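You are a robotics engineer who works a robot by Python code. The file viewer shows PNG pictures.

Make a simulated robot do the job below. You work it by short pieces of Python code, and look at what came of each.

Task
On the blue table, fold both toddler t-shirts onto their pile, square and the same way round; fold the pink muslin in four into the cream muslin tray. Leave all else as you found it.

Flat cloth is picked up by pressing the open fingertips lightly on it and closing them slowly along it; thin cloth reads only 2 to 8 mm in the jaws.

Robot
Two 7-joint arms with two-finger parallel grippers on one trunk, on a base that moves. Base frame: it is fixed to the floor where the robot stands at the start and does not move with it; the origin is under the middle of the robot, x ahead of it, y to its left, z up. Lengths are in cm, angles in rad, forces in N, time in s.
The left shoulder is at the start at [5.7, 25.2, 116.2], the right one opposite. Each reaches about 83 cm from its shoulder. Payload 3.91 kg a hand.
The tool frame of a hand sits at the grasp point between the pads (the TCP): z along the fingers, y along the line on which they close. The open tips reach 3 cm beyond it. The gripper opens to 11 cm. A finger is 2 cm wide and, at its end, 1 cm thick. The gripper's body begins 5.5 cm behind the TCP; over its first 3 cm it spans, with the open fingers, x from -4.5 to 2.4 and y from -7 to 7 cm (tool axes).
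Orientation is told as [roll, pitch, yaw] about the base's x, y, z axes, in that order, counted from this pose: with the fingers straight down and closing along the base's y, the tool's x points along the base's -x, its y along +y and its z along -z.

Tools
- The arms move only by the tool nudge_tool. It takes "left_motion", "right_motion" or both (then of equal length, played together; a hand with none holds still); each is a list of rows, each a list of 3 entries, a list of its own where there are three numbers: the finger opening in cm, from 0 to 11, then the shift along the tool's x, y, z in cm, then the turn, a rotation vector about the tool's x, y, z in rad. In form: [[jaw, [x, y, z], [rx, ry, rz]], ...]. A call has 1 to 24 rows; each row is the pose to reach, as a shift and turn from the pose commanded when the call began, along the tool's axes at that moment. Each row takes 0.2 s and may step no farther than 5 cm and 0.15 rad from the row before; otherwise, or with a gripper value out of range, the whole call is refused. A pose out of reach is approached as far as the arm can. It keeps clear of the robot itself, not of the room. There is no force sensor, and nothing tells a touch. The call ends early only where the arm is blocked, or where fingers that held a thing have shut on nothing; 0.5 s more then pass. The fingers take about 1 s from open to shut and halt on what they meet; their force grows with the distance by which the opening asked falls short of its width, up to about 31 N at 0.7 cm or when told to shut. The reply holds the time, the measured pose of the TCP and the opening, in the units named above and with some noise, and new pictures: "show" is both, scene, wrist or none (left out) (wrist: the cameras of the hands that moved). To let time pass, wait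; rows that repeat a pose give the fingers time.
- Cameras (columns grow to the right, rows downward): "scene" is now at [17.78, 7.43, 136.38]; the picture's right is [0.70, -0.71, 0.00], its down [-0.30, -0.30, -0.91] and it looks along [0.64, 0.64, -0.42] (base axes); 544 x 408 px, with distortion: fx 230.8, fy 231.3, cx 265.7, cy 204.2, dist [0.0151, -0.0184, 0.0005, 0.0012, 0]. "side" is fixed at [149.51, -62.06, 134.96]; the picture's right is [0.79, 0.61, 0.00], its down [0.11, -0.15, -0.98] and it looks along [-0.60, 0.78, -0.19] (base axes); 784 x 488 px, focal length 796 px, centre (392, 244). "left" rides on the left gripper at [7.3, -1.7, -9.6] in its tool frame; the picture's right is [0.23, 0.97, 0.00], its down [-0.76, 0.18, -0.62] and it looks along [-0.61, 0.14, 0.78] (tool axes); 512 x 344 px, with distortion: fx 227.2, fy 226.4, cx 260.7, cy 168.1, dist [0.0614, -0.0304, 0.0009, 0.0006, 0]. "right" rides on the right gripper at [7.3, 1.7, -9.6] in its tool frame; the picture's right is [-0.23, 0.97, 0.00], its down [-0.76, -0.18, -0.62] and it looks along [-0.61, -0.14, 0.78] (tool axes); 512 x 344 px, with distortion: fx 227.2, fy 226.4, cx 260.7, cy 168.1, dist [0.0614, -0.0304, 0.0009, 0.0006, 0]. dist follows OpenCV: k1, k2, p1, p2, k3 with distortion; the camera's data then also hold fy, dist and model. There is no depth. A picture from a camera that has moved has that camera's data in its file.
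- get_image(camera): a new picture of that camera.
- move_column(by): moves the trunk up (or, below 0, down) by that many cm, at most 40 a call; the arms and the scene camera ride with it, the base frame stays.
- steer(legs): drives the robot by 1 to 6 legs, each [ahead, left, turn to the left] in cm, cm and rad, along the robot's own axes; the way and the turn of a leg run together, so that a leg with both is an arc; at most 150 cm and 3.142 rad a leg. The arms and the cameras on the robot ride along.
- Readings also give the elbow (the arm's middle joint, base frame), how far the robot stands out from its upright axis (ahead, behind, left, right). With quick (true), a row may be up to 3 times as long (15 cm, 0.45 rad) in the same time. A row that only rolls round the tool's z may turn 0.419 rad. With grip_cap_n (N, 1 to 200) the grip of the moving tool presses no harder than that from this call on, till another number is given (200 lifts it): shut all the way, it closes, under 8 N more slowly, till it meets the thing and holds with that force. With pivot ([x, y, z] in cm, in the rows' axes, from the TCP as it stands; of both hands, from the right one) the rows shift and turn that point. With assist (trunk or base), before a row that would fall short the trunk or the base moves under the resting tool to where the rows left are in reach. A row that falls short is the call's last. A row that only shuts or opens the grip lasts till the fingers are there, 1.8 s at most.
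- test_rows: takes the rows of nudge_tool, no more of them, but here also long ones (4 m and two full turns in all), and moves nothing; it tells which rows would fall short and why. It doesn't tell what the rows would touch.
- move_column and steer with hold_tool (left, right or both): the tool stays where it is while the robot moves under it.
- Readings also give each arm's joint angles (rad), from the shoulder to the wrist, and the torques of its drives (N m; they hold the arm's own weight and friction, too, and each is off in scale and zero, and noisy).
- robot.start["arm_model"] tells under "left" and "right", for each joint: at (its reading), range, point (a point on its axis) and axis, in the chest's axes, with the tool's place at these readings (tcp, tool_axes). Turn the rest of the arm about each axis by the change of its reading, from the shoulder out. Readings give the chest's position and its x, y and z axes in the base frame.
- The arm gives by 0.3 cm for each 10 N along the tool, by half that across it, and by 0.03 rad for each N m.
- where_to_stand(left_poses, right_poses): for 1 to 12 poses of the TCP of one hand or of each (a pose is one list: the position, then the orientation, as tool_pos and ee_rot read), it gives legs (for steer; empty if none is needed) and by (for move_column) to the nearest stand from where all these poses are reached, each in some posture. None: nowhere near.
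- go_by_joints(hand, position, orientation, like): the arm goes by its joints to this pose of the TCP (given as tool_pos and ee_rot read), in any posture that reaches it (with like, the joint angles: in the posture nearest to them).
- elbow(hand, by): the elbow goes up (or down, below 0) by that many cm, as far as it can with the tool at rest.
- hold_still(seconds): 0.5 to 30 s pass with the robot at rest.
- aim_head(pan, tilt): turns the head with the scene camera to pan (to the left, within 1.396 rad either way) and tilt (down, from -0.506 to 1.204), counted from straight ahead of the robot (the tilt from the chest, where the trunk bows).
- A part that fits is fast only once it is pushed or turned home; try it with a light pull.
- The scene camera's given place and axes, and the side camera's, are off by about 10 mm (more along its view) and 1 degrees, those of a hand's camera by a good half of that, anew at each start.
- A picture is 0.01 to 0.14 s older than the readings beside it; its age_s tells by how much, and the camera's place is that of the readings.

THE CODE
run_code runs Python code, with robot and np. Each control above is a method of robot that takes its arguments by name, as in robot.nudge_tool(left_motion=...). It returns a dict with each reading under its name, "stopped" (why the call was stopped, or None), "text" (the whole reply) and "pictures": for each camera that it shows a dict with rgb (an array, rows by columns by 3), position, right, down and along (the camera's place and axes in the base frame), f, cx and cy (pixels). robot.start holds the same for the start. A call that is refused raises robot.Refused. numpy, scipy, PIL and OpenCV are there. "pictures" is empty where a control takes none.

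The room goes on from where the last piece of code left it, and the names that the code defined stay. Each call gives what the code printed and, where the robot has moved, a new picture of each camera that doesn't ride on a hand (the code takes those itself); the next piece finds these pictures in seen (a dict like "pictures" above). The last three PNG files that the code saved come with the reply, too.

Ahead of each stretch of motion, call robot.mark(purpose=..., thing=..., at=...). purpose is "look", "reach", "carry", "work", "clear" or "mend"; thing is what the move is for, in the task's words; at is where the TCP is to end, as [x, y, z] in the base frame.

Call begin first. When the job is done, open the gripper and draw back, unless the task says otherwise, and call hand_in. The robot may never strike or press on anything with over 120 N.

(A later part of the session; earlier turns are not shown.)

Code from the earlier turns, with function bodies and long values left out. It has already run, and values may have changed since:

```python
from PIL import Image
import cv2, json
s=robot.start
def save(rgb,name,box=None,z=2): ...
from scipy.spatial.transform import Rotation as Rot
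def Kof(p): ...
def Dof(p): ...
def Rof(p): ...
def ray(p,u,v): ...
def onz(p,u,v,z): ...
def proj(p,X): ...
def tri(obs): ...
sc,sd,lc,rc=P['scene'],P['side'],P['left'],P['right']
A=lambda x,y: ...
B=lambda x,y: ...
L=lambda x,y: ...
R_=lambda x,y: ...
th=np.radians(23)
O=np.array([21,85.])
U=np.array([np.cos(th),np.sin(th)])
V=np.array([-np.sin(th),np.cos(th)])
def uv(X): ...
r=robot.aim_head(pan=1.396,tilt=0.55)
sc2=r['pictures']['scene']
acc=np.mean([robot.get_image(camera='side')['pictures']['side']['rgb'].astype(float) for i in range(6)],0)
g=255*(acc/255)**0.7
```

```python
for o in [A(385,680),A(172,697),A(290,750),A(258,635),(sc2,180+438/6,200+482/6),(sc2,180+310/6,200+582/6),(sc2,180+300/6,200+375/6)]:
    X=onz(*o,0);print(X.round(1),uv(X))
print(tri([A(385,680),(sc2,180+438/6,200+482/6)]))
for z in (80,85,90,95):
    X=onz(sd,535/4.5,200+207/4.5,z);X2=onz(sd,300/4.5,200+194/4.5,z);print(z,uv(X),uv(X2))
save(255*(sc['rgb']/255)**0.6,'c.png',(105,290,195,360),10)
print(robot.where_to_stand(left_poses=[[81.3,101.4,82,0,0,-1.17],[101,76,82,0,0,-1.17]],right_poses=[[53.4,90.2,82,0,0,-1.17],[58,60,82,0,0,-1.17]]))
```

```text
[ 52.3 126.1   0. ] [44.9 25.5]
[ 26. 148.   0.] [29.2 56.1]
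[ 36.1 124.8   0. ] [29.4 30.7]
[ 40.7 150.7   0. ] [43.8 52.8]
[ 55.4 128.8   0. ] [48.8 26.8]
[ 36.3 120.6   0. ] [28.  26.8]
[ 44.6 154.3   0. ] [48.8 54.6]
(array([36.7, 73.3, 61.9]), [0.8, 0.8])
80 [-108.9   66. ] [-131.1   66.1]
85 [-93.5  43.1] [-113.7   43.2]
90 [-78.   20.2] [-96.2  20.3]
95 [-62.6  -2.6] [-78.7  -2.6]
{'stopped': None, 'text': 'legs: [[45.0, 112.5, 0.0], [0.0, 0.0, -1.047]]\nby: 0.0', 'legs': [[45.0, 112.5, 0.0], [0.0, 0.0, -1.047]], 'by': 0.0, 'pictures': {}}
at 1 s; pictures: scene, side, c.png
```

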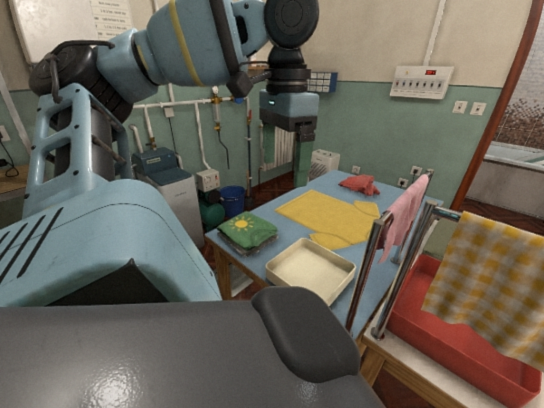

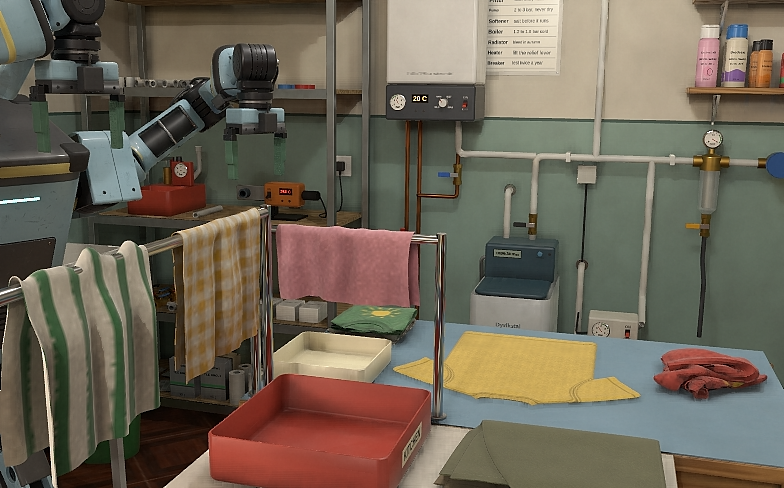

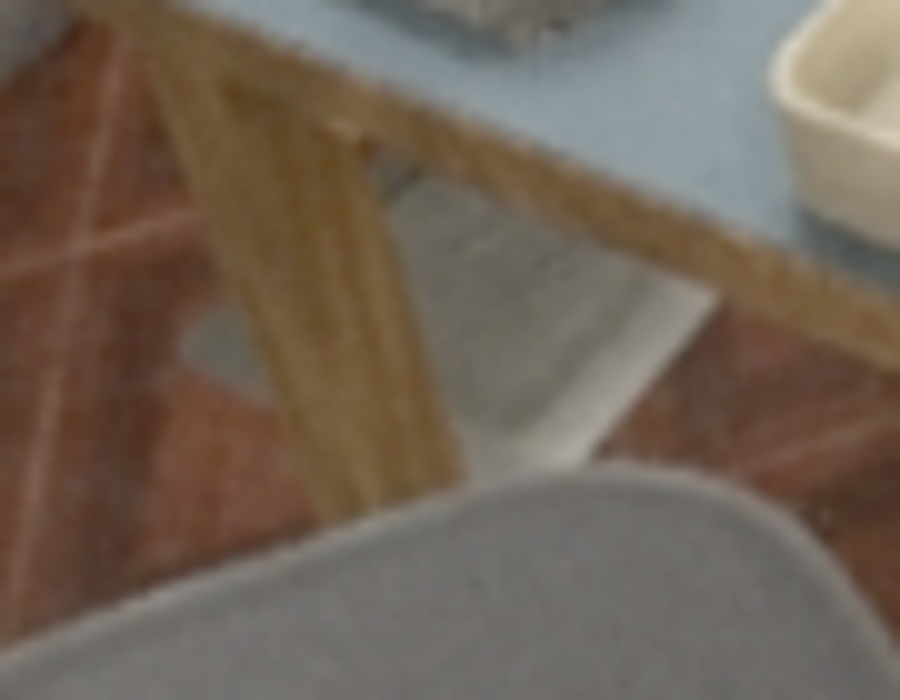

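```python
def W(u,v): return O+u*U+v*V
def leg_to(cur,xy,hd):
    x,y,h=cur; d=np.array(xy)-[x,y]; t=hd-h
    c,s_=np.cos(h+t/2),np.sin(h+t/2)
    k=1 if abs(t)<1e-6 else (t/2)/np.sin(t/2)
    return [float(k*(c*d[0]+s_*d[1])),float(k*(-s_*d[0]+c*d[1])),float(t)]
def brief(r):
    for k in ['stopped','clock','left_tool_pos','left_ee_rot','left_gripper_width','right_tool_pos','right_ee_rot','right_gripper_width','robot x, y, heading','stands out','left_elbow','right_elbow']: print(k,r.get(k),end='; ')
    print()
cur=r['robot x, y, heading']
lg=leg_to(cur,W(-46,5),-0.12);print(lg,W(-46,5))
robot.mark(purpose="reach",thing="yellow toddler t-shirt",at=[81,101,100])
r=robot.steer(legs=[lg]);brief(r);print(uv(r['robot x, y, heading']))
sc3=r['pictures']['scene']
save(255*(sc3['rgb']/255)**0.8,'a.png',None,2.5)
lc3=robot.get_image(camera='left')['pictures']['left'];rc3=robot.get_image(camera='right')['pictures']['right']
save(lc3['rgb'],'b.png',None,2);save(rc3['rgb'],'c.png',None,2)
```

```text
[-27.525470004014746, 70.36577327753463, -0.119] [-23.2968789   71.62889236]
stopped None; clock 7.6; left_tool_pos [9.34, 112.45, 121.63]; left_ee_rot [0.003, 0.005, -0.066]; left_gripper_width 11.0; right_tool_pos [11.21, 72.32, 128.89]; right_ee_rot [-0.005, -0.005, -0.066]; right_gripper_width 11.0; robot x, y, heading [-25.25, 70.27, -0.069]; stands out [42.0, 28.0, 63.0, 31.0]; left_elbow [-17.7, 124.3, 131.9]; right_elbow [5.61, 44.48, 135.79]; 
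[-48.3   4.5]
at 8 s; pictures: scene, side, a.png, b.png, c.png
```

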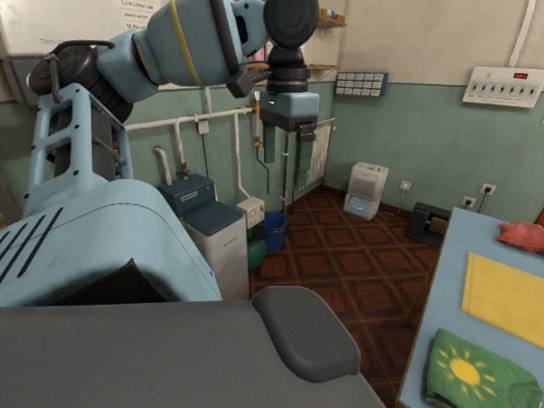

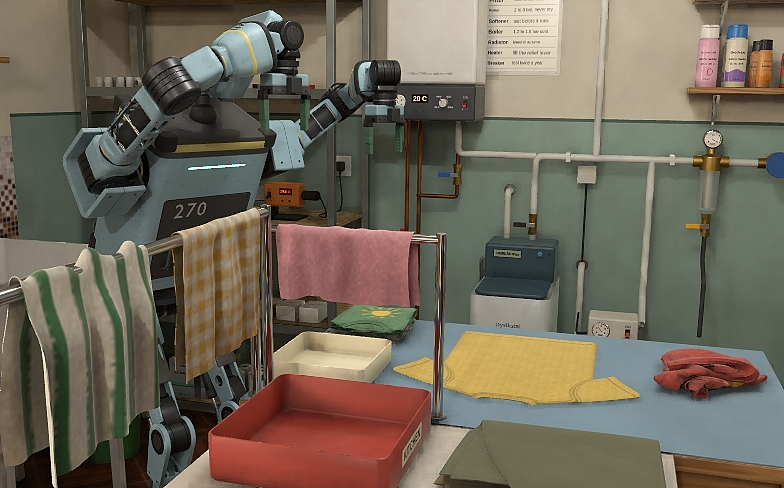

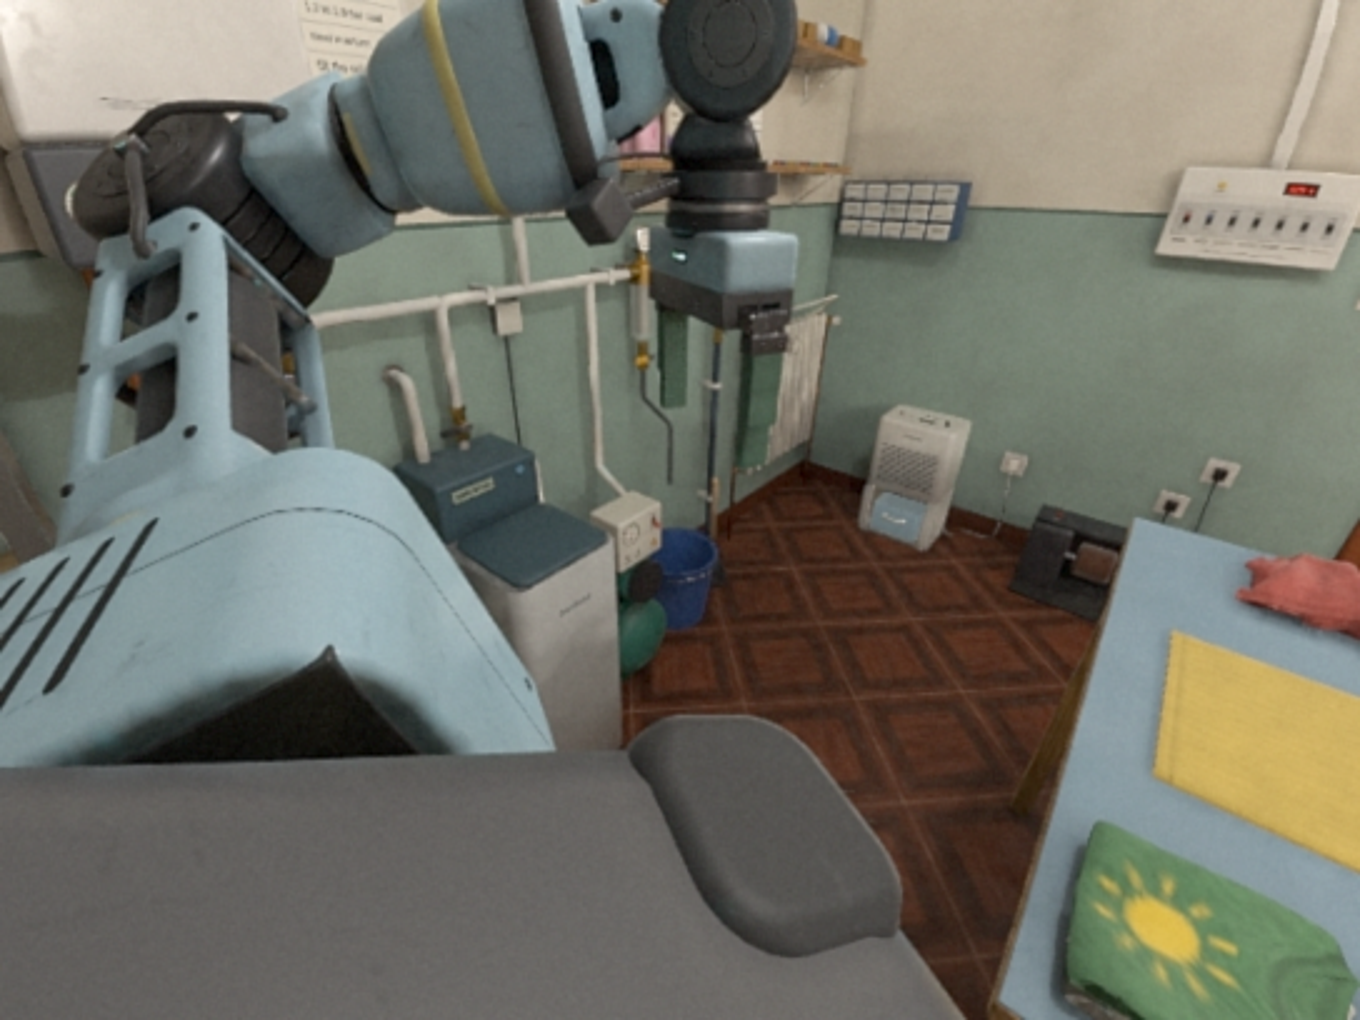

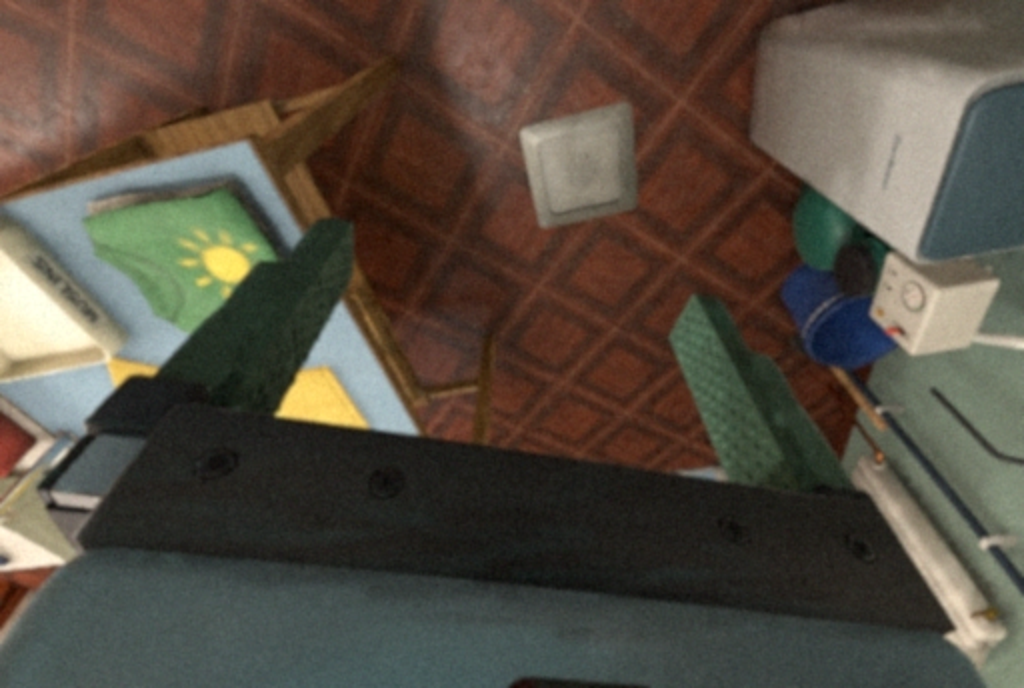

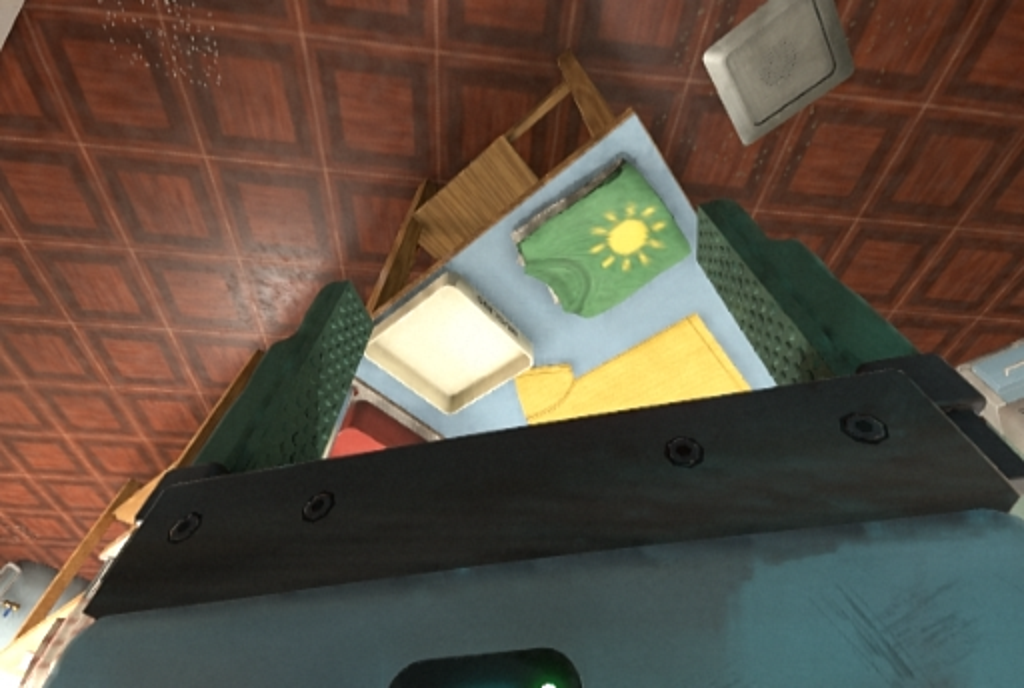

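```python
sd3=seen['side'];save(255*(sd3['rgb']/255)**0.7,'a.png',(40,0,420,488),2.6)
for k in ['stopped','chest position','chest axes','trunk travel left (down, up)']:print(r[k])
def body(X,cur):
    d=np.array(X[:2])-cur[:2];h=cur[2];return np.array([np.cos(h)*d[0]+np.sin(h)*d[1],-np.sin(h)*d[0]+np.cos(h)*d[1],X[2]]).round(1)
cur=np.array(r['robot x, y, heading'])
for n,(x,y) in dict(rknee=(193,432),lknee=(246,400),belly=(215,330),logo=(190,210),led=(213,167)).items():
    o,d=ray(sd3,x,y)
    out=[]
    for lat in (-12,-8,0,8,12):
        nn=np.array([-np.sin(cur[2]),np.cos(cur[2]),0]);t=(lat-(o-np.r_[cur[:2],0])@nn)/(d@nn);out.append(body(o+t*d,cur))
    print(n,out)
```

```text
None
[-21.49, 69.83, 116.98]
[[0.9091, -0.0646, -0.4116], [0.0708, 0.9975, -0.0002], [0.4106, -0.0289, 0.9114]]
[-42.3, 9.1]
rknee [array([ 19.6, -12. ,  50.5]), array([13.5, -8. , 47.4]), array([ 1.4, -0. , 41.1]), array([-10.7,   8. ,  34.9]), array([-16.8,  12. ,  31.7])]
lknee [array([ 41.9, -12. ,  65. ]), array([36.6, -8. , 62.4]), array([26.1, -0. , 57.3]), array([15.6,  8. , 52.1]), array([10.4, 12. , 49.5])]
belly [array([ 30.9, -12. ,  79.7]), array([25.3, -8. , 77.7]), array([14. , -0. , 73.6]), array([ 2.7,  8. , 69.5]), array([-3. , 12. , 67.4])]
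logo [array([ 23. , -12. , 107.7]), array([ 17. ,  -8. , 106.7]), array([  5.1,  -0. , 104.7]), array([ -6.8,   8. , 102.7]), array([-12.7,  12. , 101.7])]
led [array([ 32.8, -12. , 118.5]), array([ 27.2,  -8. , 117.9]), array([ 16.1,  -0. , 116.7]), array([  4.9,   8. , 115.5]), array([ -0.7,  12. , 114.9])]
at 8 s; pictures: a.png
```

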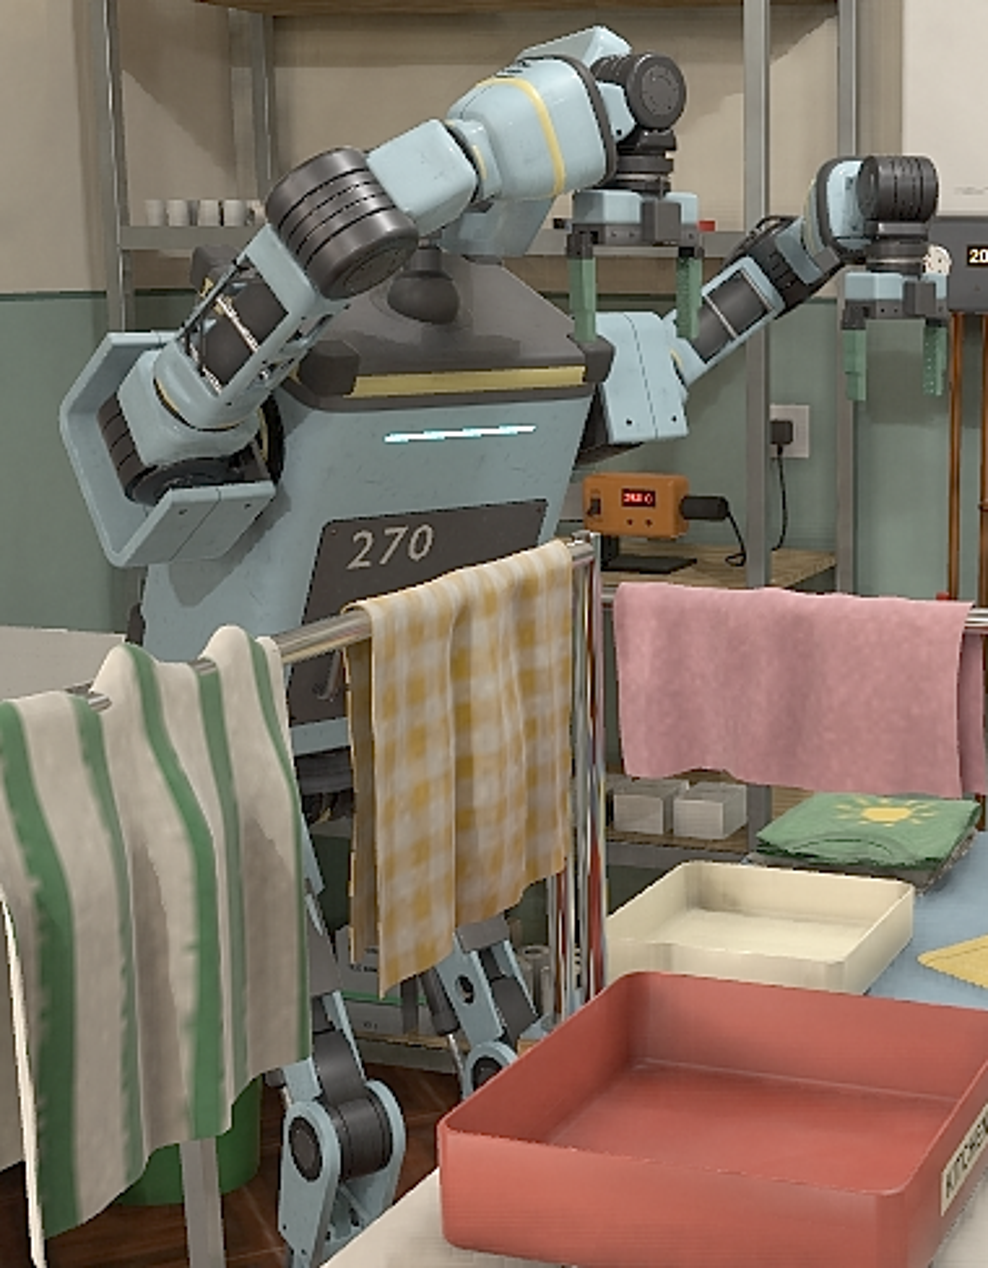

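```python
H=th-np.pi/2
l1=leg_to(cur,W(2,40),H);l2=leg_to(np.r_[W(2,40),H],W(47,23),H);print(l1,l2)
r=robot.steer(legs=[l1,l2]);brief(r);print(uv(r['robot x, y, heading']))
r=robot.aim_head(pan=0.0,tilt=1.1);print(r['head pan, tilt'])
sc4=r['pictures']['scene'];print({a:b for a,b in sc4.items() if a!='rgb'})
save(sc4['rgb'],'a.png',None,2.5)
lc4=robot.get_image(camera='left')['pictures']['left'];rc4=robot.get_image(camera='right')['pictures']['right']
save(lc4['rgb'],'b.png',None,2);save(rc4['rgb'],'c.png',None,2)
```

```text
[-4.1423797768337165, 64.66987229009595, -1.100370598836201] [17.000000000000004, 45.0, 0.0]
stopped None; clock 18.4; left_tool_pos [110.12, 112.34, 121.61]; left_ee_rot [0.004, 0.005, -1.182]; left_gripper_width 11.0; right_tool_pos [74.88, 93.09, 128.85]; right_ee_rot [-0.005, -0.005, -1.181]; right_gripper_width 11.0; robot x, y, heading [56.75, 124.93, -1.183]; stands out [42.0, 28.0, 63.0, 31.0]; left_elbow [108.89, 141.8, 131.91]; right_elbow [47.41, 85.9, 135.81]; 
[48.5 22.8]
[1.011, 0.581]
{'position': array([ 70.63, 113.7 , 134.89]), 'right': array([-0.1752, -0.9845,  0.    ]), 'down': array([-0.5411,  0.0963, -0.8354]), 'along': array([ 0.8225, -0.1464, -0.5496]), 'f': 230.8, 'cx': 265.7, 'cy': 204.2, 'fy': 231.3, 'dist': array([ 0.0151, -0.0184,  0.0005,  0.0012,  0.    ]), 'model': 'radial', 'age_s': 0.035}
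at 19 s; pictures: scene, side, a.png, b.png, c.png
```

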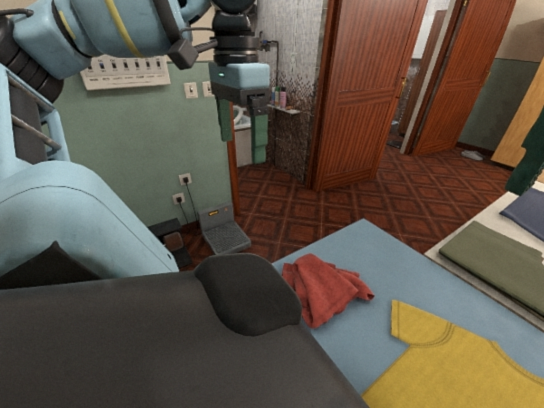

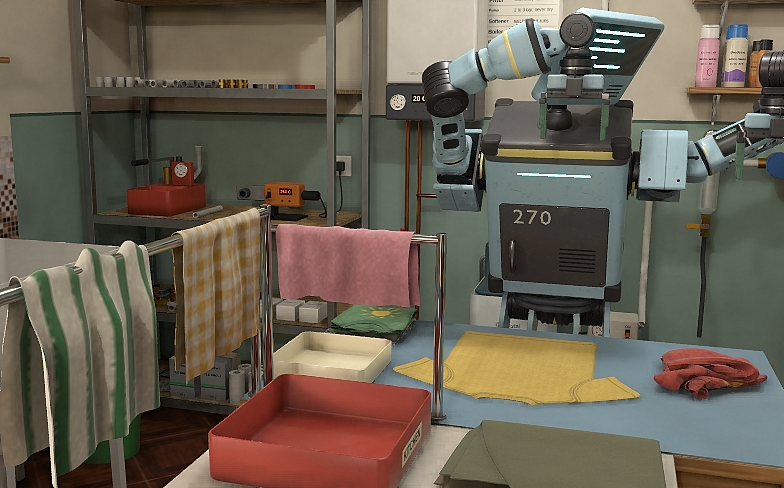

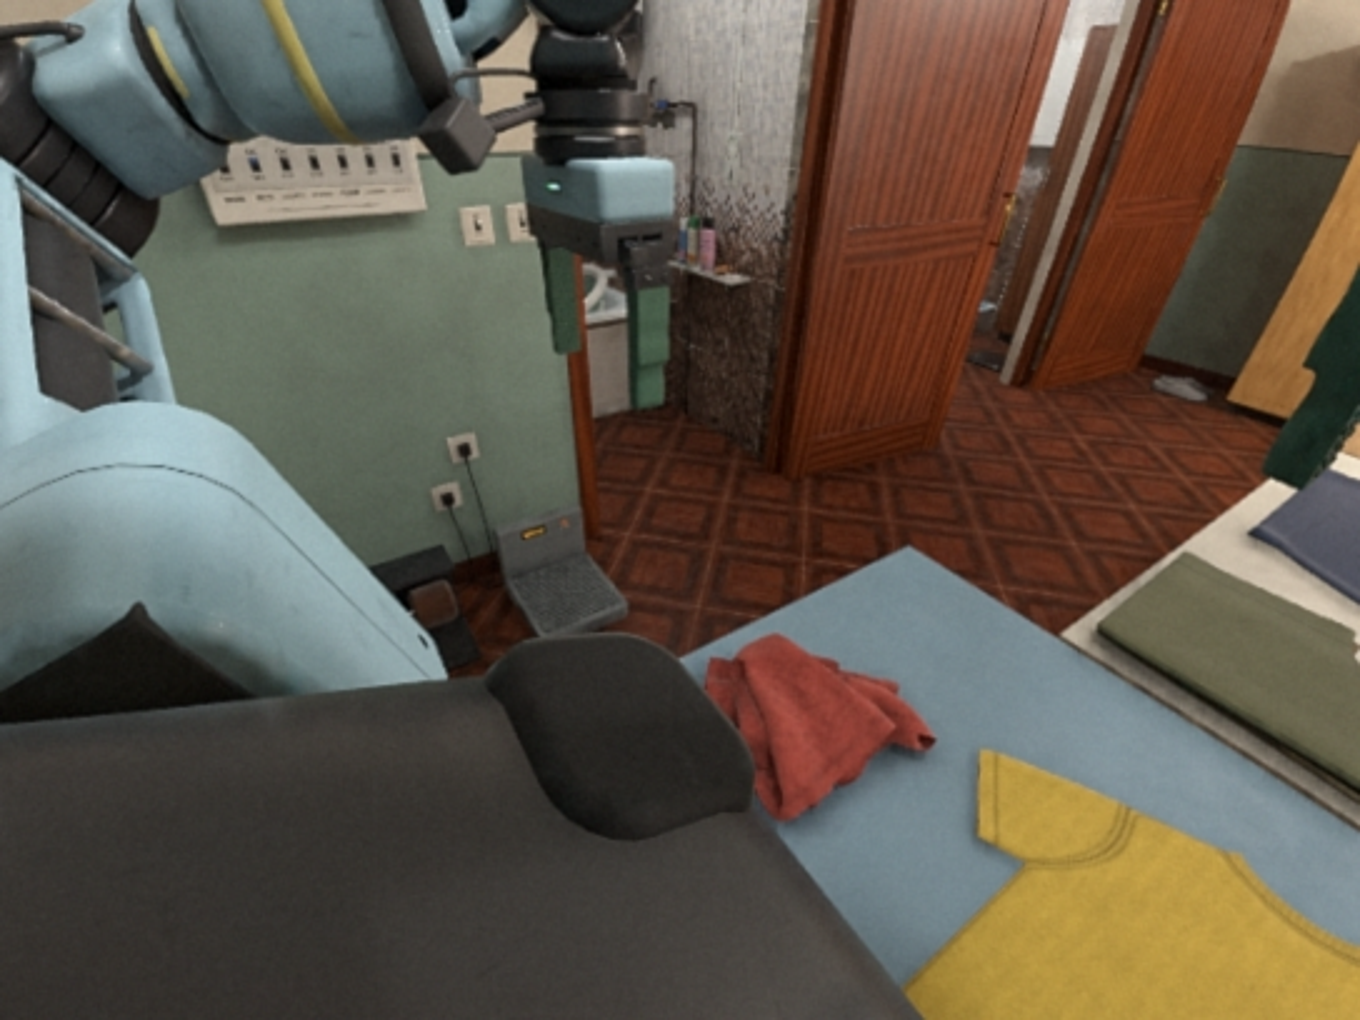

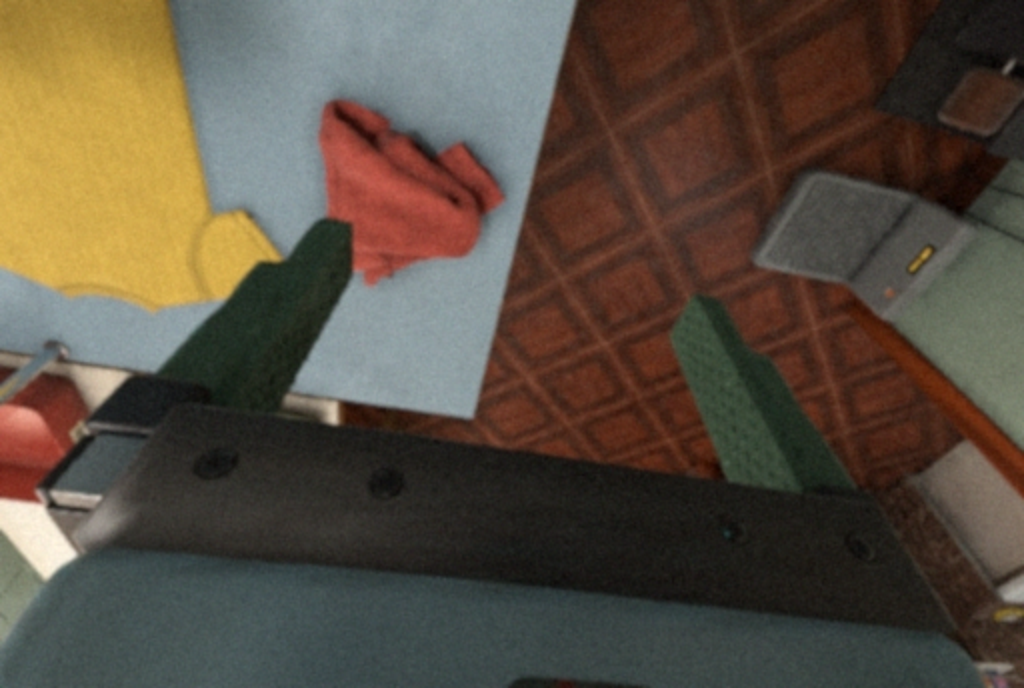

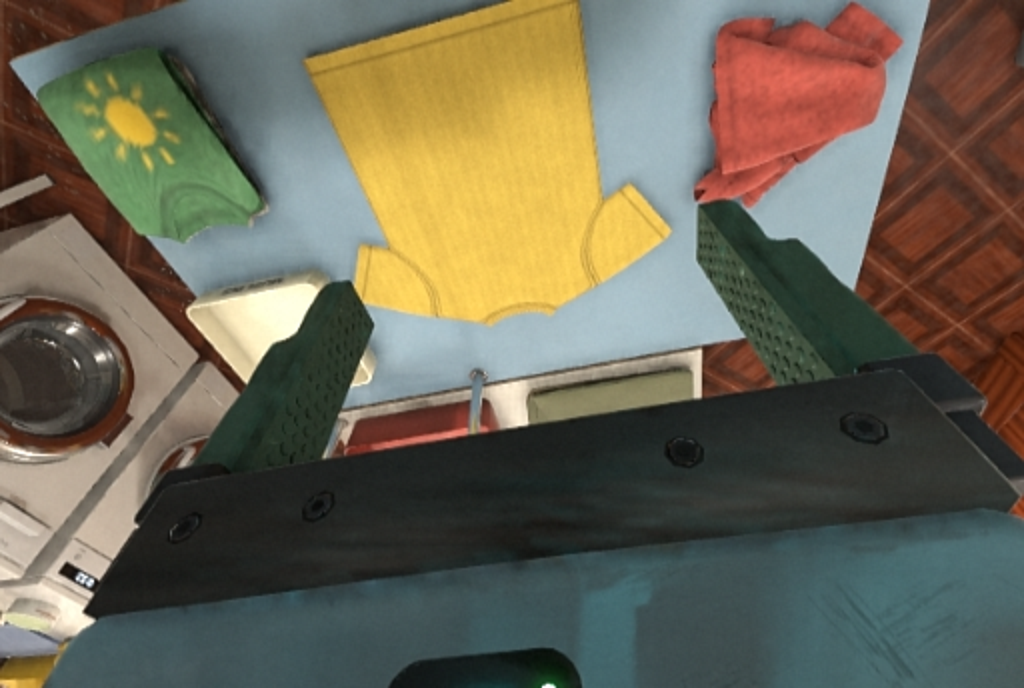

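```python
print(r['text'])
from scipy.optimize import least_squares
obs=[]
def add(cam,p,z,d,off=(0,0)):
    for k,(x,y) in d.items(): obs.append((cam,p,k,off[0]+(x+.5)/z-.5,off[1]+(y+.5)/z-.5))
add('scene',sc,4,dict(HR=(430,340),HL=(575,224),SRl=(584,410),SRu=(672,454),SLl=(737,238),SLu=(812,235),T00=(97,527),T10=(648,134),T11=(1015,187),T01=(790,820),sun=(275,432),p1=(770,765)),(80,150))
add('side',sd,2.5,dict(HR=(562,328),HL=(890,357),SRl=(470,394),SRu=(382,423),SLl=(935,442),SLu=(1001,489),T10=(1308,378),sun=(347,283),p2=(497,541),cR=(588,495),cL=(733,513)),(240,200))
add('left',lc,2.5,dict(HR=(1007,403),SRl=(806,400),T01=(453,185),T00=(1203,58),sun=(1066,238),p1=(487,210),p2=(573,482),cR=(665,499)))
add('right',rc,2.5,dict(T01=(925,80),p1=(962,93)))
add('scene',sc2,2.5,dict(T00=(511,588),T10=(833,424),HR=(688,526),HL=(779,473),SRl=(773,586),SLl=(885,503),SLu=(938,505),sun=(603,559)))
add('scene',sc3,2.5,dict(T00=(992,1005),T10=(1136,518),HR=(1155,775),HL=(1173,630),sun=(1163,928)))
add('left',lc3,2,dict(T00=(248,140),HR=(329,368),sun=(227,263)))
add('right',rc3,2,dict(T00=(634,112),HR=(697,313),sun=(628,236),SRl=(571,365)))
add('right',rc4,2,dict(HR=(305,60),SRl=(357,243),SLl=(629,183),SLu=(671,233),cR=(488,324),cL=(556,313),T00=(10,63),sun=(130,120),p2=(478,374)))
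add('left',lc4,2,dict(SLl=(245,210),cL=(158,311),T11=(474,418),p2=(55,350)))
add('scene',sc4,2.5,dict(SLl=(979,836),SLu=(981,750),T11=(909,546),cL=(1240,853)))
cams=['scene','side','left','right'];CAL={c:np.zeros(6) for c in cams}
def fix(p,c):
    R=Rof(p);R2=Rot.from_rotvec(c[3:]).as_matrix()@R;q=dict(p);q['position']=np.array(p['position'])+R.T@c[:3];q['right'],q['down'],q['along']=R2;return q
def BA(obs,extra=None):
    names=sorted({o[2] for o in obs})
    X0=np.array([tri([(o[1],o[3],o[4]) for o in obs if o[2]==n])[0] for n in names])
    def f(x):
        C=dict(zip(cams,x[:24].reshape(4,6)));X=dict(zip(names,x[24:].reshape(-1,3)));e=[]
        for c,p,k,u,v in obs: e+=list((proj(fix(p,C[c]),X[k])[0]-[u,v])/0.7)
        for c in cams:
            k=1 if c in('scene','side') else .6
            e+=list(C[c][:3]/(k*np.array([.7,.7,1.2])))+list(C[c][3:]/(k*0.012))
        zt=np.mean([X[k][2] for k in('T00','T01','T10','T11')])
        e+=[(X[k][2]-zt)/.05 for k in('T00','T01','T10','T11')]+[(X[k][2]-zt-.4)/.15 for k in('HR','HL','SRl','SRu','SLl','SLu','cR','cL')]
        return np.array(e)
    so=least_squares(f,np.r_[np.zeros(24),X0.ravel()],loss='soft_l1')
    return dict(zip(cams,so.x[:24].reshape(4,6))),dict(zip(names,so.x[24:].reshape(-1,3))),so
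CAL,PT,so=BA(obs)
np.set_printoptions(precision=3,suppress=True,linewidth=160)
for c in cams:print(c,CAL[c])
for k in PT:print(k,PT[k].round(2),uv(PT[k]))
e=so.fun[:2*len(obs)].reshape(-1,2)*.7;print('rms',np.sqrt((e**2).mean()));print([(o[0],o[2],x.round(1)) for o,x in zip(obs,e) if np.abs(x).max()>1.3])
```

```text
clock: 19.5
left_tool_pos: [110.08, 112.35, 121.64]
left_ee_rot: [0.004, 0.005, -1.182]
left_gripper_width: 11.0
left_joint angles: [0.73, 2.046, 0.152, 1.962, 2.189, -1.806, 0.431]
left_joint torques: [7.09, 11.55, 7.04, -4.81, 0.02, 0.02, -0.03]
left_elbow: [108.89, 141.8, 131.91]
right_tool_pos: [74.84, 93.1, 128.86]
right_ee_rot: [-0.005, -0.005, -1.181]
right_gripper_width: 11.0
right_joint angles: [2.599, 0.03, -1.299, 1.375, -1.002, 1.927, -1.613]
right_joint torques: [13.38, 5.12, 6.75, -2.42, -0.09, 0.05, 0.18]
right_elbow: [47.41, 85.9, 135.81]
trunk travel left (down, up): [-42.3, 9.1]
robot x, y, heading: [56.76, 124.93, -1.183]
stands out: [42.0, 28.0, 62.0, 31.0]
chest position: [58.27, 121.34, 117.0]
chest axes: [[0.3412, -0.845, -0.4117], [0.9273, 0.3744, 0.0], [0.1541, -0.3818, 0.9113]]
head pan, tilt: [1.011, 0.581]
cut short: leg 1
scene [-0.642  1.298  0.209  0.014  0.     0.002]
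side [-0.372 -0.062  1.627  0.001  0.004  0.013]
left [-0.507  0.07  -0.818  0.002  0.003  0.   ]
right [ 0.571 -0.089 -0.693 -0.002 -0.006 -0.006]
HL [ 79.54 100.75  80.69] [60.  -8.4]
HR [52.37 89.39 80.61] [30.6 -8.2]
SLl [91.49 82.18 80.78] [ 63.8 -30.1]
SLu [99.17 76.47 80.7 ] [ 68.6 -38.4]
SRl [56.88 68.05 80.73] [ 26.4 -29.6]
SRu [57.25 56.11 81.6 ] [ 22.1 -40.8]
T00 [20.25 84.2  80.24] [-1.  -0.4]
T01 [42.55 29.01 80.24] [ -2. -60.]
T10 [109.49 120.89  80.23] [95.5 -1.5]
T11 [132.38  65.92  80.25] [ 95.1 -61.1]
cL [85.9  60.09 80.5 ] [ 50.  -48.3]
cR [76.04 56.37 80.53] [ 39.5 -47.9]
p1 [44.1  32.03 80.38] [  0.6 -57.8]
p2 [75.66 44.87 80.59] [ 34.6 -58.3]
sun [33.99 80.77 83.76] [10.3 -9. ]
rms 0.5349422238118564
[('side', 'p2', array([-1.6, -0.2])), ('left', 'p2', array([1.7, 0.2])), ('scene', 'T00', array([ 1.5, -0.7])), ('right', 'SRl', array([ 1.8, -0. ])), ('right', 'cL', array([-1.7,  0.3]))]
at 19 s; pictures: none, as the robot has not moved
```

```python
th=np.radians(22.3);H=th-np.pi/2;O3=np.array([20.15,84.25,0]);ZT=80.2
RT=Rot.from_euler('z',H).as_matrix()   # table axes: x into the table, y to the robot's left
toW=lambda p:np.asarray(p,float)@RT.T+O3
toT=lambda p:(np.asarray(p,float)-O3)@RT
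def cal(p,c): return fix(p,CAL[c])
def pic(c,n=3):
    ps=[robot.get_image(camera=c)['pictures'][c] for i in range(n)]
    p=dict(ps[-1]);p['rgb']=np.mean([q['rgb'].astype(float) for q in ps],0);p['position']=np.mean([q['position'] for q in ps],0);return cal(p,c)
def ortho(p,name=None,z=ZT+.4,xr=(-5,65),yr=(-5,100),k=12,grid=5,marks=[]):
    xs=np.arange(xr[1],xr[0],-1/k);ys=np.arange(yr[1],yr[0],-1/k)
    Y,X=np.meshgrid(ys,xs);Pw=toW(np.c_[X.ravel(),Y.ravel(),np.full(X.size,z)])
    c=(Pw-p['position'])@Rof(p).T;zz=np.maximum(c[:,2],1e-3);a=c[:,0]/zz;b=c[:,1]/zz;r2=a*a+b*b;D=Dof(p);g=1+D[0]*r2+D[1]*r2*r2
    u=(a*g+2*D[2]*a*b+D[3]*(r2+2*a*a))*p['f']+p['cx'];v=(b*g+D[2]*(r2+2*b*b)+2*D[3]*a*b)*p.get('fy',p['f'])+p['cy'];u[r2>2.6]=-99
    im=cv2.remap(np.asarray(p['rgb'],np.float32),u.reshape(X.shape).astype(np.float32),v.reshape(X.shape).astype(np.float32),cv2.INTER_CUBIC)
    im=np.clip(im,0,255).astype(np.uint8)
    if name:
        o=im.copy()
        for x in range(int(np.ceil(xr[0]/grid))*grid,int(xr[1])+1,grid):
            for y in range(int(np.ceil(yr[0]/grid))*grid,int(yr[1])+1,grid):
                cv2.drawMarker(o,(int(round((yr[1]-y)*k)),int(round((xr[1]-x)*k))),(255,255,255),cv2.MARKER_CROSS,7,1)
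            cv2.putText(o,str(x),(2,int((xr[1]-x)*k)+4),0,.45,(0,255,255),1)
        for y in range(int(np.ceil(yr[0]/grid))*grid,int(yr[1])+1,grid): cv2.putText(o,str(y),(int((yr[1]-y)*k)-8,12),0,.45,(0,255,255),1)
        for m in marks: cv2.circle(o,(int((yr[1]-m[1])*k),int((xr[1]-m[0])*k)),5,(255,0,255),2)
        Image.fromarray(o).save(name)
    return im
for k in PT:print(k,toT(PT[k]).round(1))
print('base',toT([56.76,124.93,0]))
rc4=pic('right',5)
ortho(rc4,'a.png');ortho(cal(lc,'left'),'b.png',z=83.6,xr=(-5,65),yr=(-5,45),k=14);ortho(cal(rc3,'right'),'c.png',z=83.6,xr=(-5,65),yr=(-5,45),k=14)
```

```text
HL [ 7.3 61.2 80.7]
HR [ 7.5 31.8 80.6]
SLl [29.  65.2 80.8]
SLu [37.2 70.2 80.7]
SRl [28.9 27.8 80.7]
SRu [40.1 23.7 81.6]
T00 [ 0.1  0.1 80.2]
T01 [59.6 -0.2 80.2]
T10 [ 0.  96.6 80.2]
T11 [59.5 96.9 80.2]
cL [47.3 51.7 80.5]
cR [47.  41.1 80.5]
p1 [57.4  2.3 80.4]
p2 [57.5 36.4 80.6]
sun [ 8.5 11.5 83.8]
base [-23.746  49.308   0.   ]
at 19 s; pictures: a.png, b.png, c.png
```

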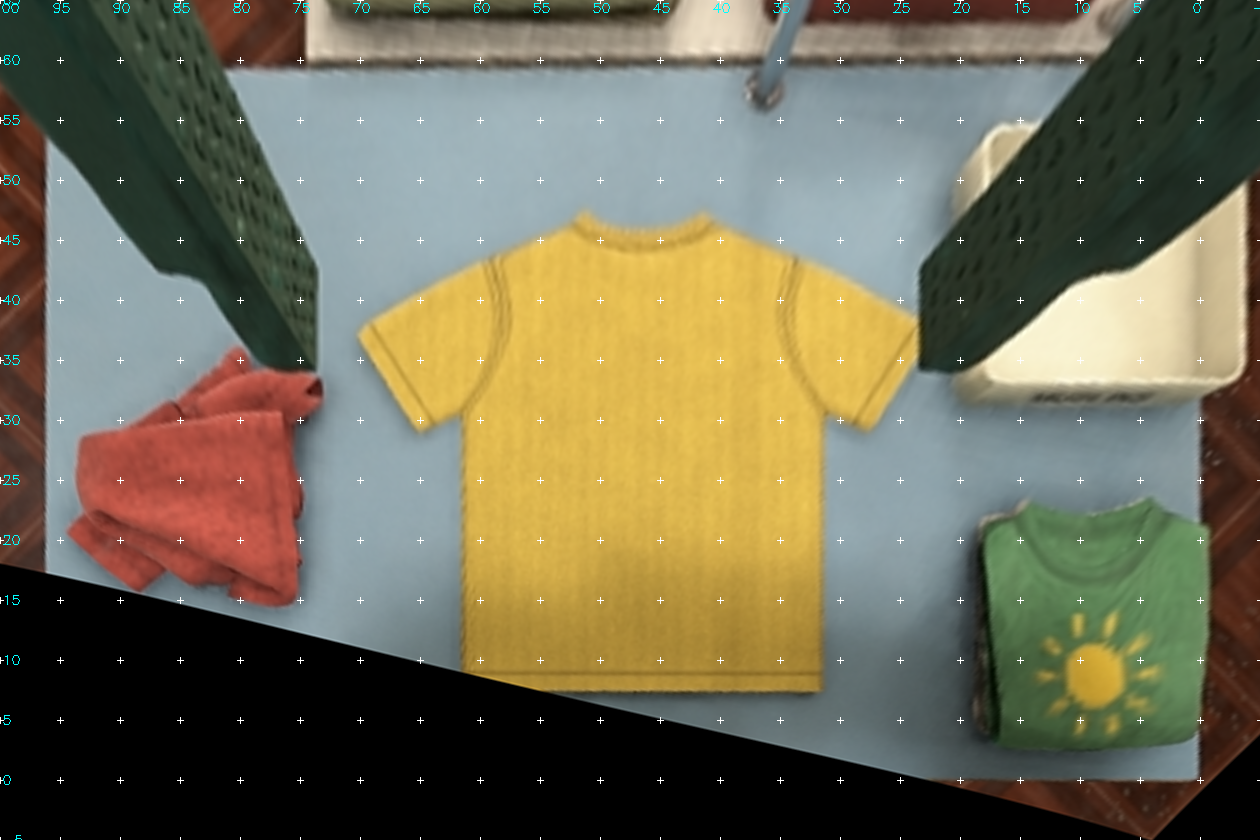

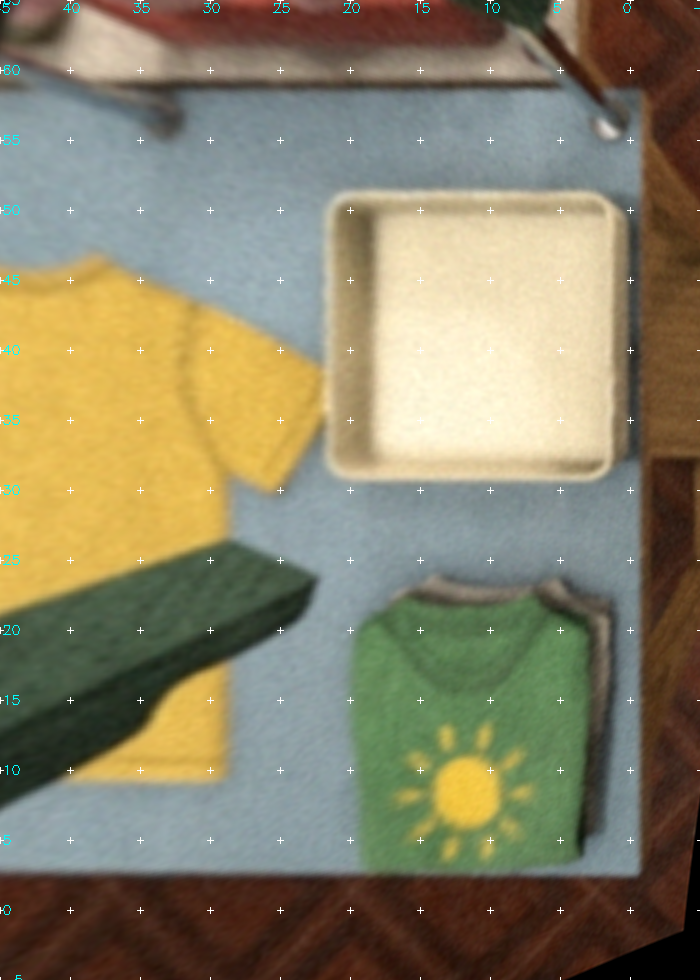

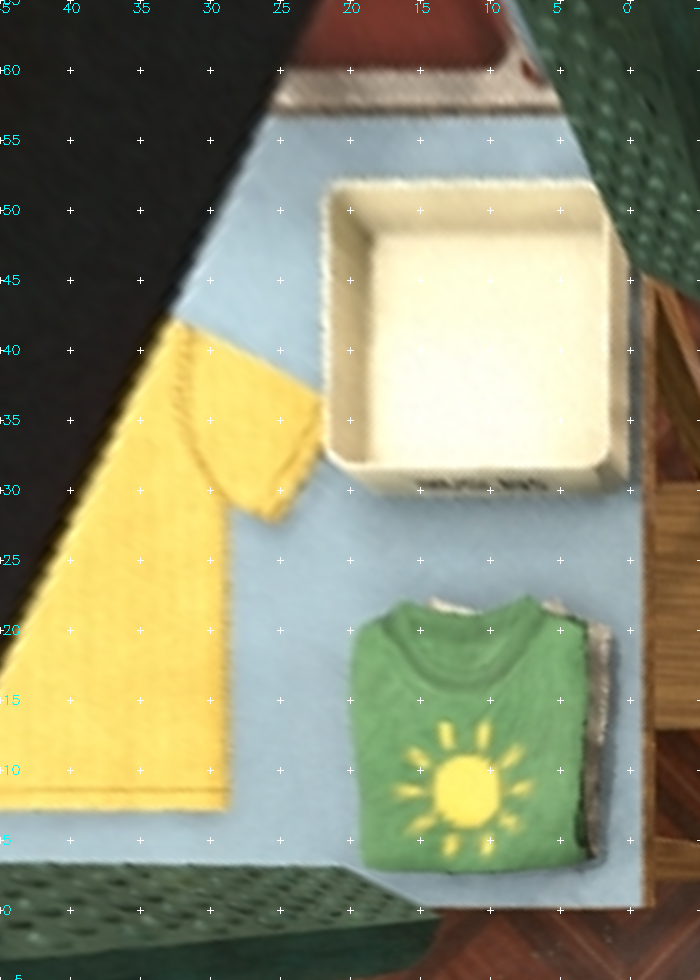

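```python
cur3=np.array([-25.25,70.27,-0.069]);sd3c=cal(sd3,'side')
for n,(x,y,lat) in dict(thighR=(322,890,-13),thighR2=(340,990,-13),kneeR=(405,1120,-10),thighL=(505,925,10),kneeL=(530,1000,10),belly=(350,745,-9)).items():
    o,d=ray(sd3c,40+x/2.6,y/2.6);nn=np.array([-np.sin(cur3[2]),np.cos(cur3[2]),0]);t=(lat-(o-np.r_[cur3[:2],0])@nn)/(d@nn);print(n,body(o+t*d,cur3))
from scipy.spatial.transform import Slerp
from scipy.interpolate import PchipInterpolator
R0=np.diag([-1.,1,-1]);AM=s['arm_model'];d2r=np.radians
def ori(yaw=0,fwd=0,side=0):
    # table axes, degrees: yaw about z; then fingers tipped ahead (fwd) and to the left (side)
    return Rot.from_euler('x',d2r(side)).as_matrix()@Rot.from_euler('y',-d2r(fwd)).as_matrix()@Rot.from_euler('z',d2r(yaw)).as_matrix()@R0
def oril(yaw=0,fwd=0,side=0):
    # the same, but the tips are taken in the hand's own yawed axes
    return Rot.from_euler('z',d2r(yaw)).as_matrix()@Rot.from_euler('x',d2r(side)).as_matrix()@Rot.from_euler('y',-d2r(fwd)).as_matrix()@R0
def meas(r,h): return toT(r[h+'_tool_pos']),RT.T@Rot.from_euler('xyz',r[h+'_ee_rot']).as_matrix()@R0
def wpose(tip,R): return list(toW(np.array(tip)-3*R[:,2]))+list(Rot.from_matrix(RT@R@R0).as_euler('xyz'))
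CMD={};JAW={'left':11.,'right':11.};LAST={'r':r}
def sync(r,hands=('left','right')):
    LAST['r']=r
    for h in hands: CMD[h]=meas(r,h)
sync(r)
def tipof(h): p,R=CMD[h];return p+3*R[:,2]
def fk(h,q,r=None,chest=None):
    m=AM[h];r=r or LAST['r'];Rc=np.eye(3);t=np.zeros(3);pts=[];axs=[]
    for i in range(7):
        p=np.array(m['point'][i]);a=np.array(m['axis'][i]);pts.append(Rc@p+t);axs.append(Rc@a)
        Ri=Rot.from_rotvec(a/np.linalg.norm(a)*(q[i]-m['at'][i])).as_matrix();t=t+Rc@(p-Ri@p);Rc=Rc@Ri
    C=RT.T@np.array(r['chest axes']).T;c=toT(r['chest position'])
    if chest is not None: c=c+chest
    return C@(Rc@np.array(m['tcp'])+t)+c,C@Rc@np.array(m['tool_axes']).T,np.array(pts)@C.T+c,np.array(axs)@C.T
for h in CMD: p,R,pts,ax=fk(h,r[h+'_joint angles']);print(h,p,CMD[h][0],np.abs(R-CMD[h][1]).max(),pts[[1,3,5]])
def rows_for(h,poses):
    p0,Rc=CMD[h]
    return [[float(j),[float(v) for v in Rc.T@(p-p0)],[float(v) for v in Rot.from_matrix(Rc.T@R).as_rotvec()]] for p,R,j in poses]
def test(**kw):
    a={h+'_motion':rows_for(h,[(np.array(t,float)-3*R[:,2],R,j) for t,R,j in w]) for h,w in kw.items()}
    print(robot.test_rows(**a)['text'])
test(left=[((15,48,100),ori(-20),5),((9.5,33,86),ori(0),5),((9.5,33,80.4),ori(0),5),((9.5,38,86),ori(0,0,-15),0),((9.5,44,82),ori(0,0,-35),0)],
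     right=[((28,30,105),ori(0,10),5),((36,28,86),ori(0,20),5),((36,28,80.4),ori(0,20),5),((36,38,90),ori(0,20,-10),0),((36,49,82),ori(0,20,-25),0)])
```

```text
thighR [  8.9 -13.   71.5]
thighR2 [ 11.4 -13.   61.8]
kneeR [ 17.2 -10.   49.1]
thighL [ 7.2 10.  61.9]
kneeL [11.3 10.  54.5]
belly [ 8.6 -9.  85.4]
left [  8.136  93.86  121.657] [  8.126  93.867 121.64 ] 0.00046428622019775365 [[-17.891  74.533 116.177]
 [-19.604 103.928 131.97 ]
 [  8.22   93.775 140.664]]
right [ 12.628  53.924 128.856] [ 12.564  53.958 128.86 ] 0.0020669383783775926 [[-18.166  24.133 116.177]
 [  8.843  25.878 135.776]
 [ 12.533  54.042 147.855]]
left hand would fall short: row 1, 2, 3, 4, 5 (row 1: joint 2 at its end (1 is at the shoulder); short by 12.5 cm and 0.087 rad; another posture of the arm reaches the last pose; with assist the robot looks for a place from which the rows are in reach)
at 19 s; pictures: scene, side
```

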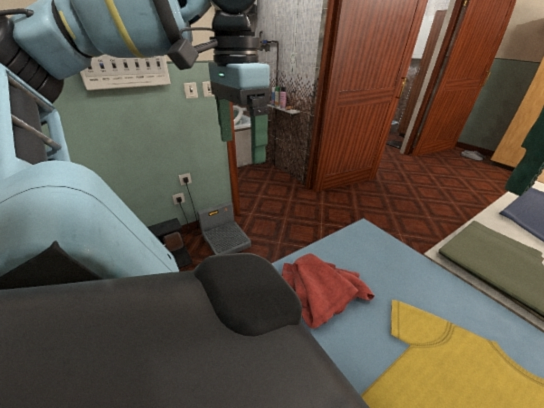

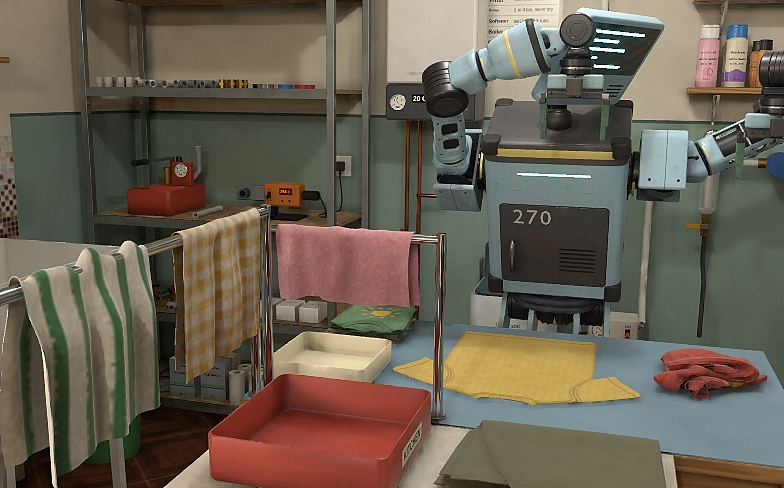

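```python
LIM=np.array(AM['left']['range'])
def ik(h,tip,R,q0,elz=None,chest=None,w=0.02,qref=None):
    p=np.array(tip,float)-3*R[:,2];q=np.array(q0,float);qref=np.array(q0 if qref is None else qref)
    for it in range(80):
        P,Rc,pts,ax=fk(h,q,chest=chest)
        e=np.r_[(p-P)/20,Rot.from_matrix(R@Rc.T).as_rotvec()]
        J=np.r_[np.cross(ax,P-pts).T/20,ax.T]
        Jp=J.T@np.linalg.inv(J@J.T+2e-3*np.eye(6));dq=Jp@e
        N=np.eye(7)-np.linalg.pinv(J)@J
        if elz is not None:
            g=np.r_[np.cross(ax[:3],pts[3]-pts[:3])[:,2],np.zeros(4)];gn=N@g;dq+=np.clip((elz-pts[3][2])/(g@gn+5),-.02,.02)*gn
        else: dq+=N@(qref-q)*.2
        m=np.abs(dq).max();q=np.clip(q+dq*min(1,.3/max(m,1e-9)),LIM[:,0],LIM[:,1])
        if m<1e-4:break
    P,Rc,pts,ax=fk(h,q,chest=chest)
    return q,np.linalg.norm(p-P),pts
ch=np.array([5.,0,0])
for h,tip in (('left',(9.5,33,80.4)),('left',(10,60,80.4)),('left',(38,66,80.4)),('right',(36,28,80.4)),('right',(10,38,80.4))):
    for q0 in ([1.2,.7,-1,1.2,-1,1,-1],[1.2,.7,-1,1.2,2.1,-1,1.5]):
        for yaw in (0,):
            q,e,pts=ik(h,tip,ori(yaw),q0,elz=112,chest=ch);print(h,tip,yaw,q.round(2),round(e,1),pts[3].round(0))
```

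```text
left (9.5, 33, 80.4) 0 [ 1.89 -0.32 -1.91  1.59 -1.68  1.26 -1.19] 0.0 [ 17.  61. 112.]
left (9.5, 33, 80.4) 0 [ 1.89 -0.32 -1.91  1.59  1.46 -1.26  1.95] 0.0 [ 17.  61. 112.]
left (10, 60, 80.4) 0 [ 1.9   0.52 -2.01  2.35 -1.98  1.29 -1.23] 0.0 [ 17.  88. 112.]
left (10, 60, 80.4) 0 [ 1.9   0.52 -2.01  2.35  1.16 -1.29  1.91] 0.0 [ 17.  88. 112.]
left (38, 66, 80.4) 0 [ 1.88  0.48 -1.82  1.37 -1.61  1.26 -2.23] 0.0 [ 18.  87. 112.]
left (38, 66, 80.4) 0 [ 1.88  0.48 -1.82  1.37  1.53 -1.26  0.91] 0.0 [ 18.  87. 112.]
right (36, 28, 80.4) 0 [ 1.87  0.61 -1.81  1.49 -1.65  1.26 -2.25] 0.0 [ 15.   7. 112.]
right (36, 28, 80.4) 0 [ 1.87  0.61 -1.81  1.49  1.49 -1.26  0.89] 0.0 [ 15.   7. 112.]
right (10, 38, 80.4) 0 [ 1.9   0.53 -2.01  2.35 -1.99  1.29 -1.25] 0.0 [ 17.   9. 112.]
right (10, 38, 80.4) 0 [ 1.9   0.53 -2.01  2.35  1.16 -1.29  1.89] 0.0 [ 17.   9. 112.]
at 19 s; pictures: none, as the robot has not moved
```

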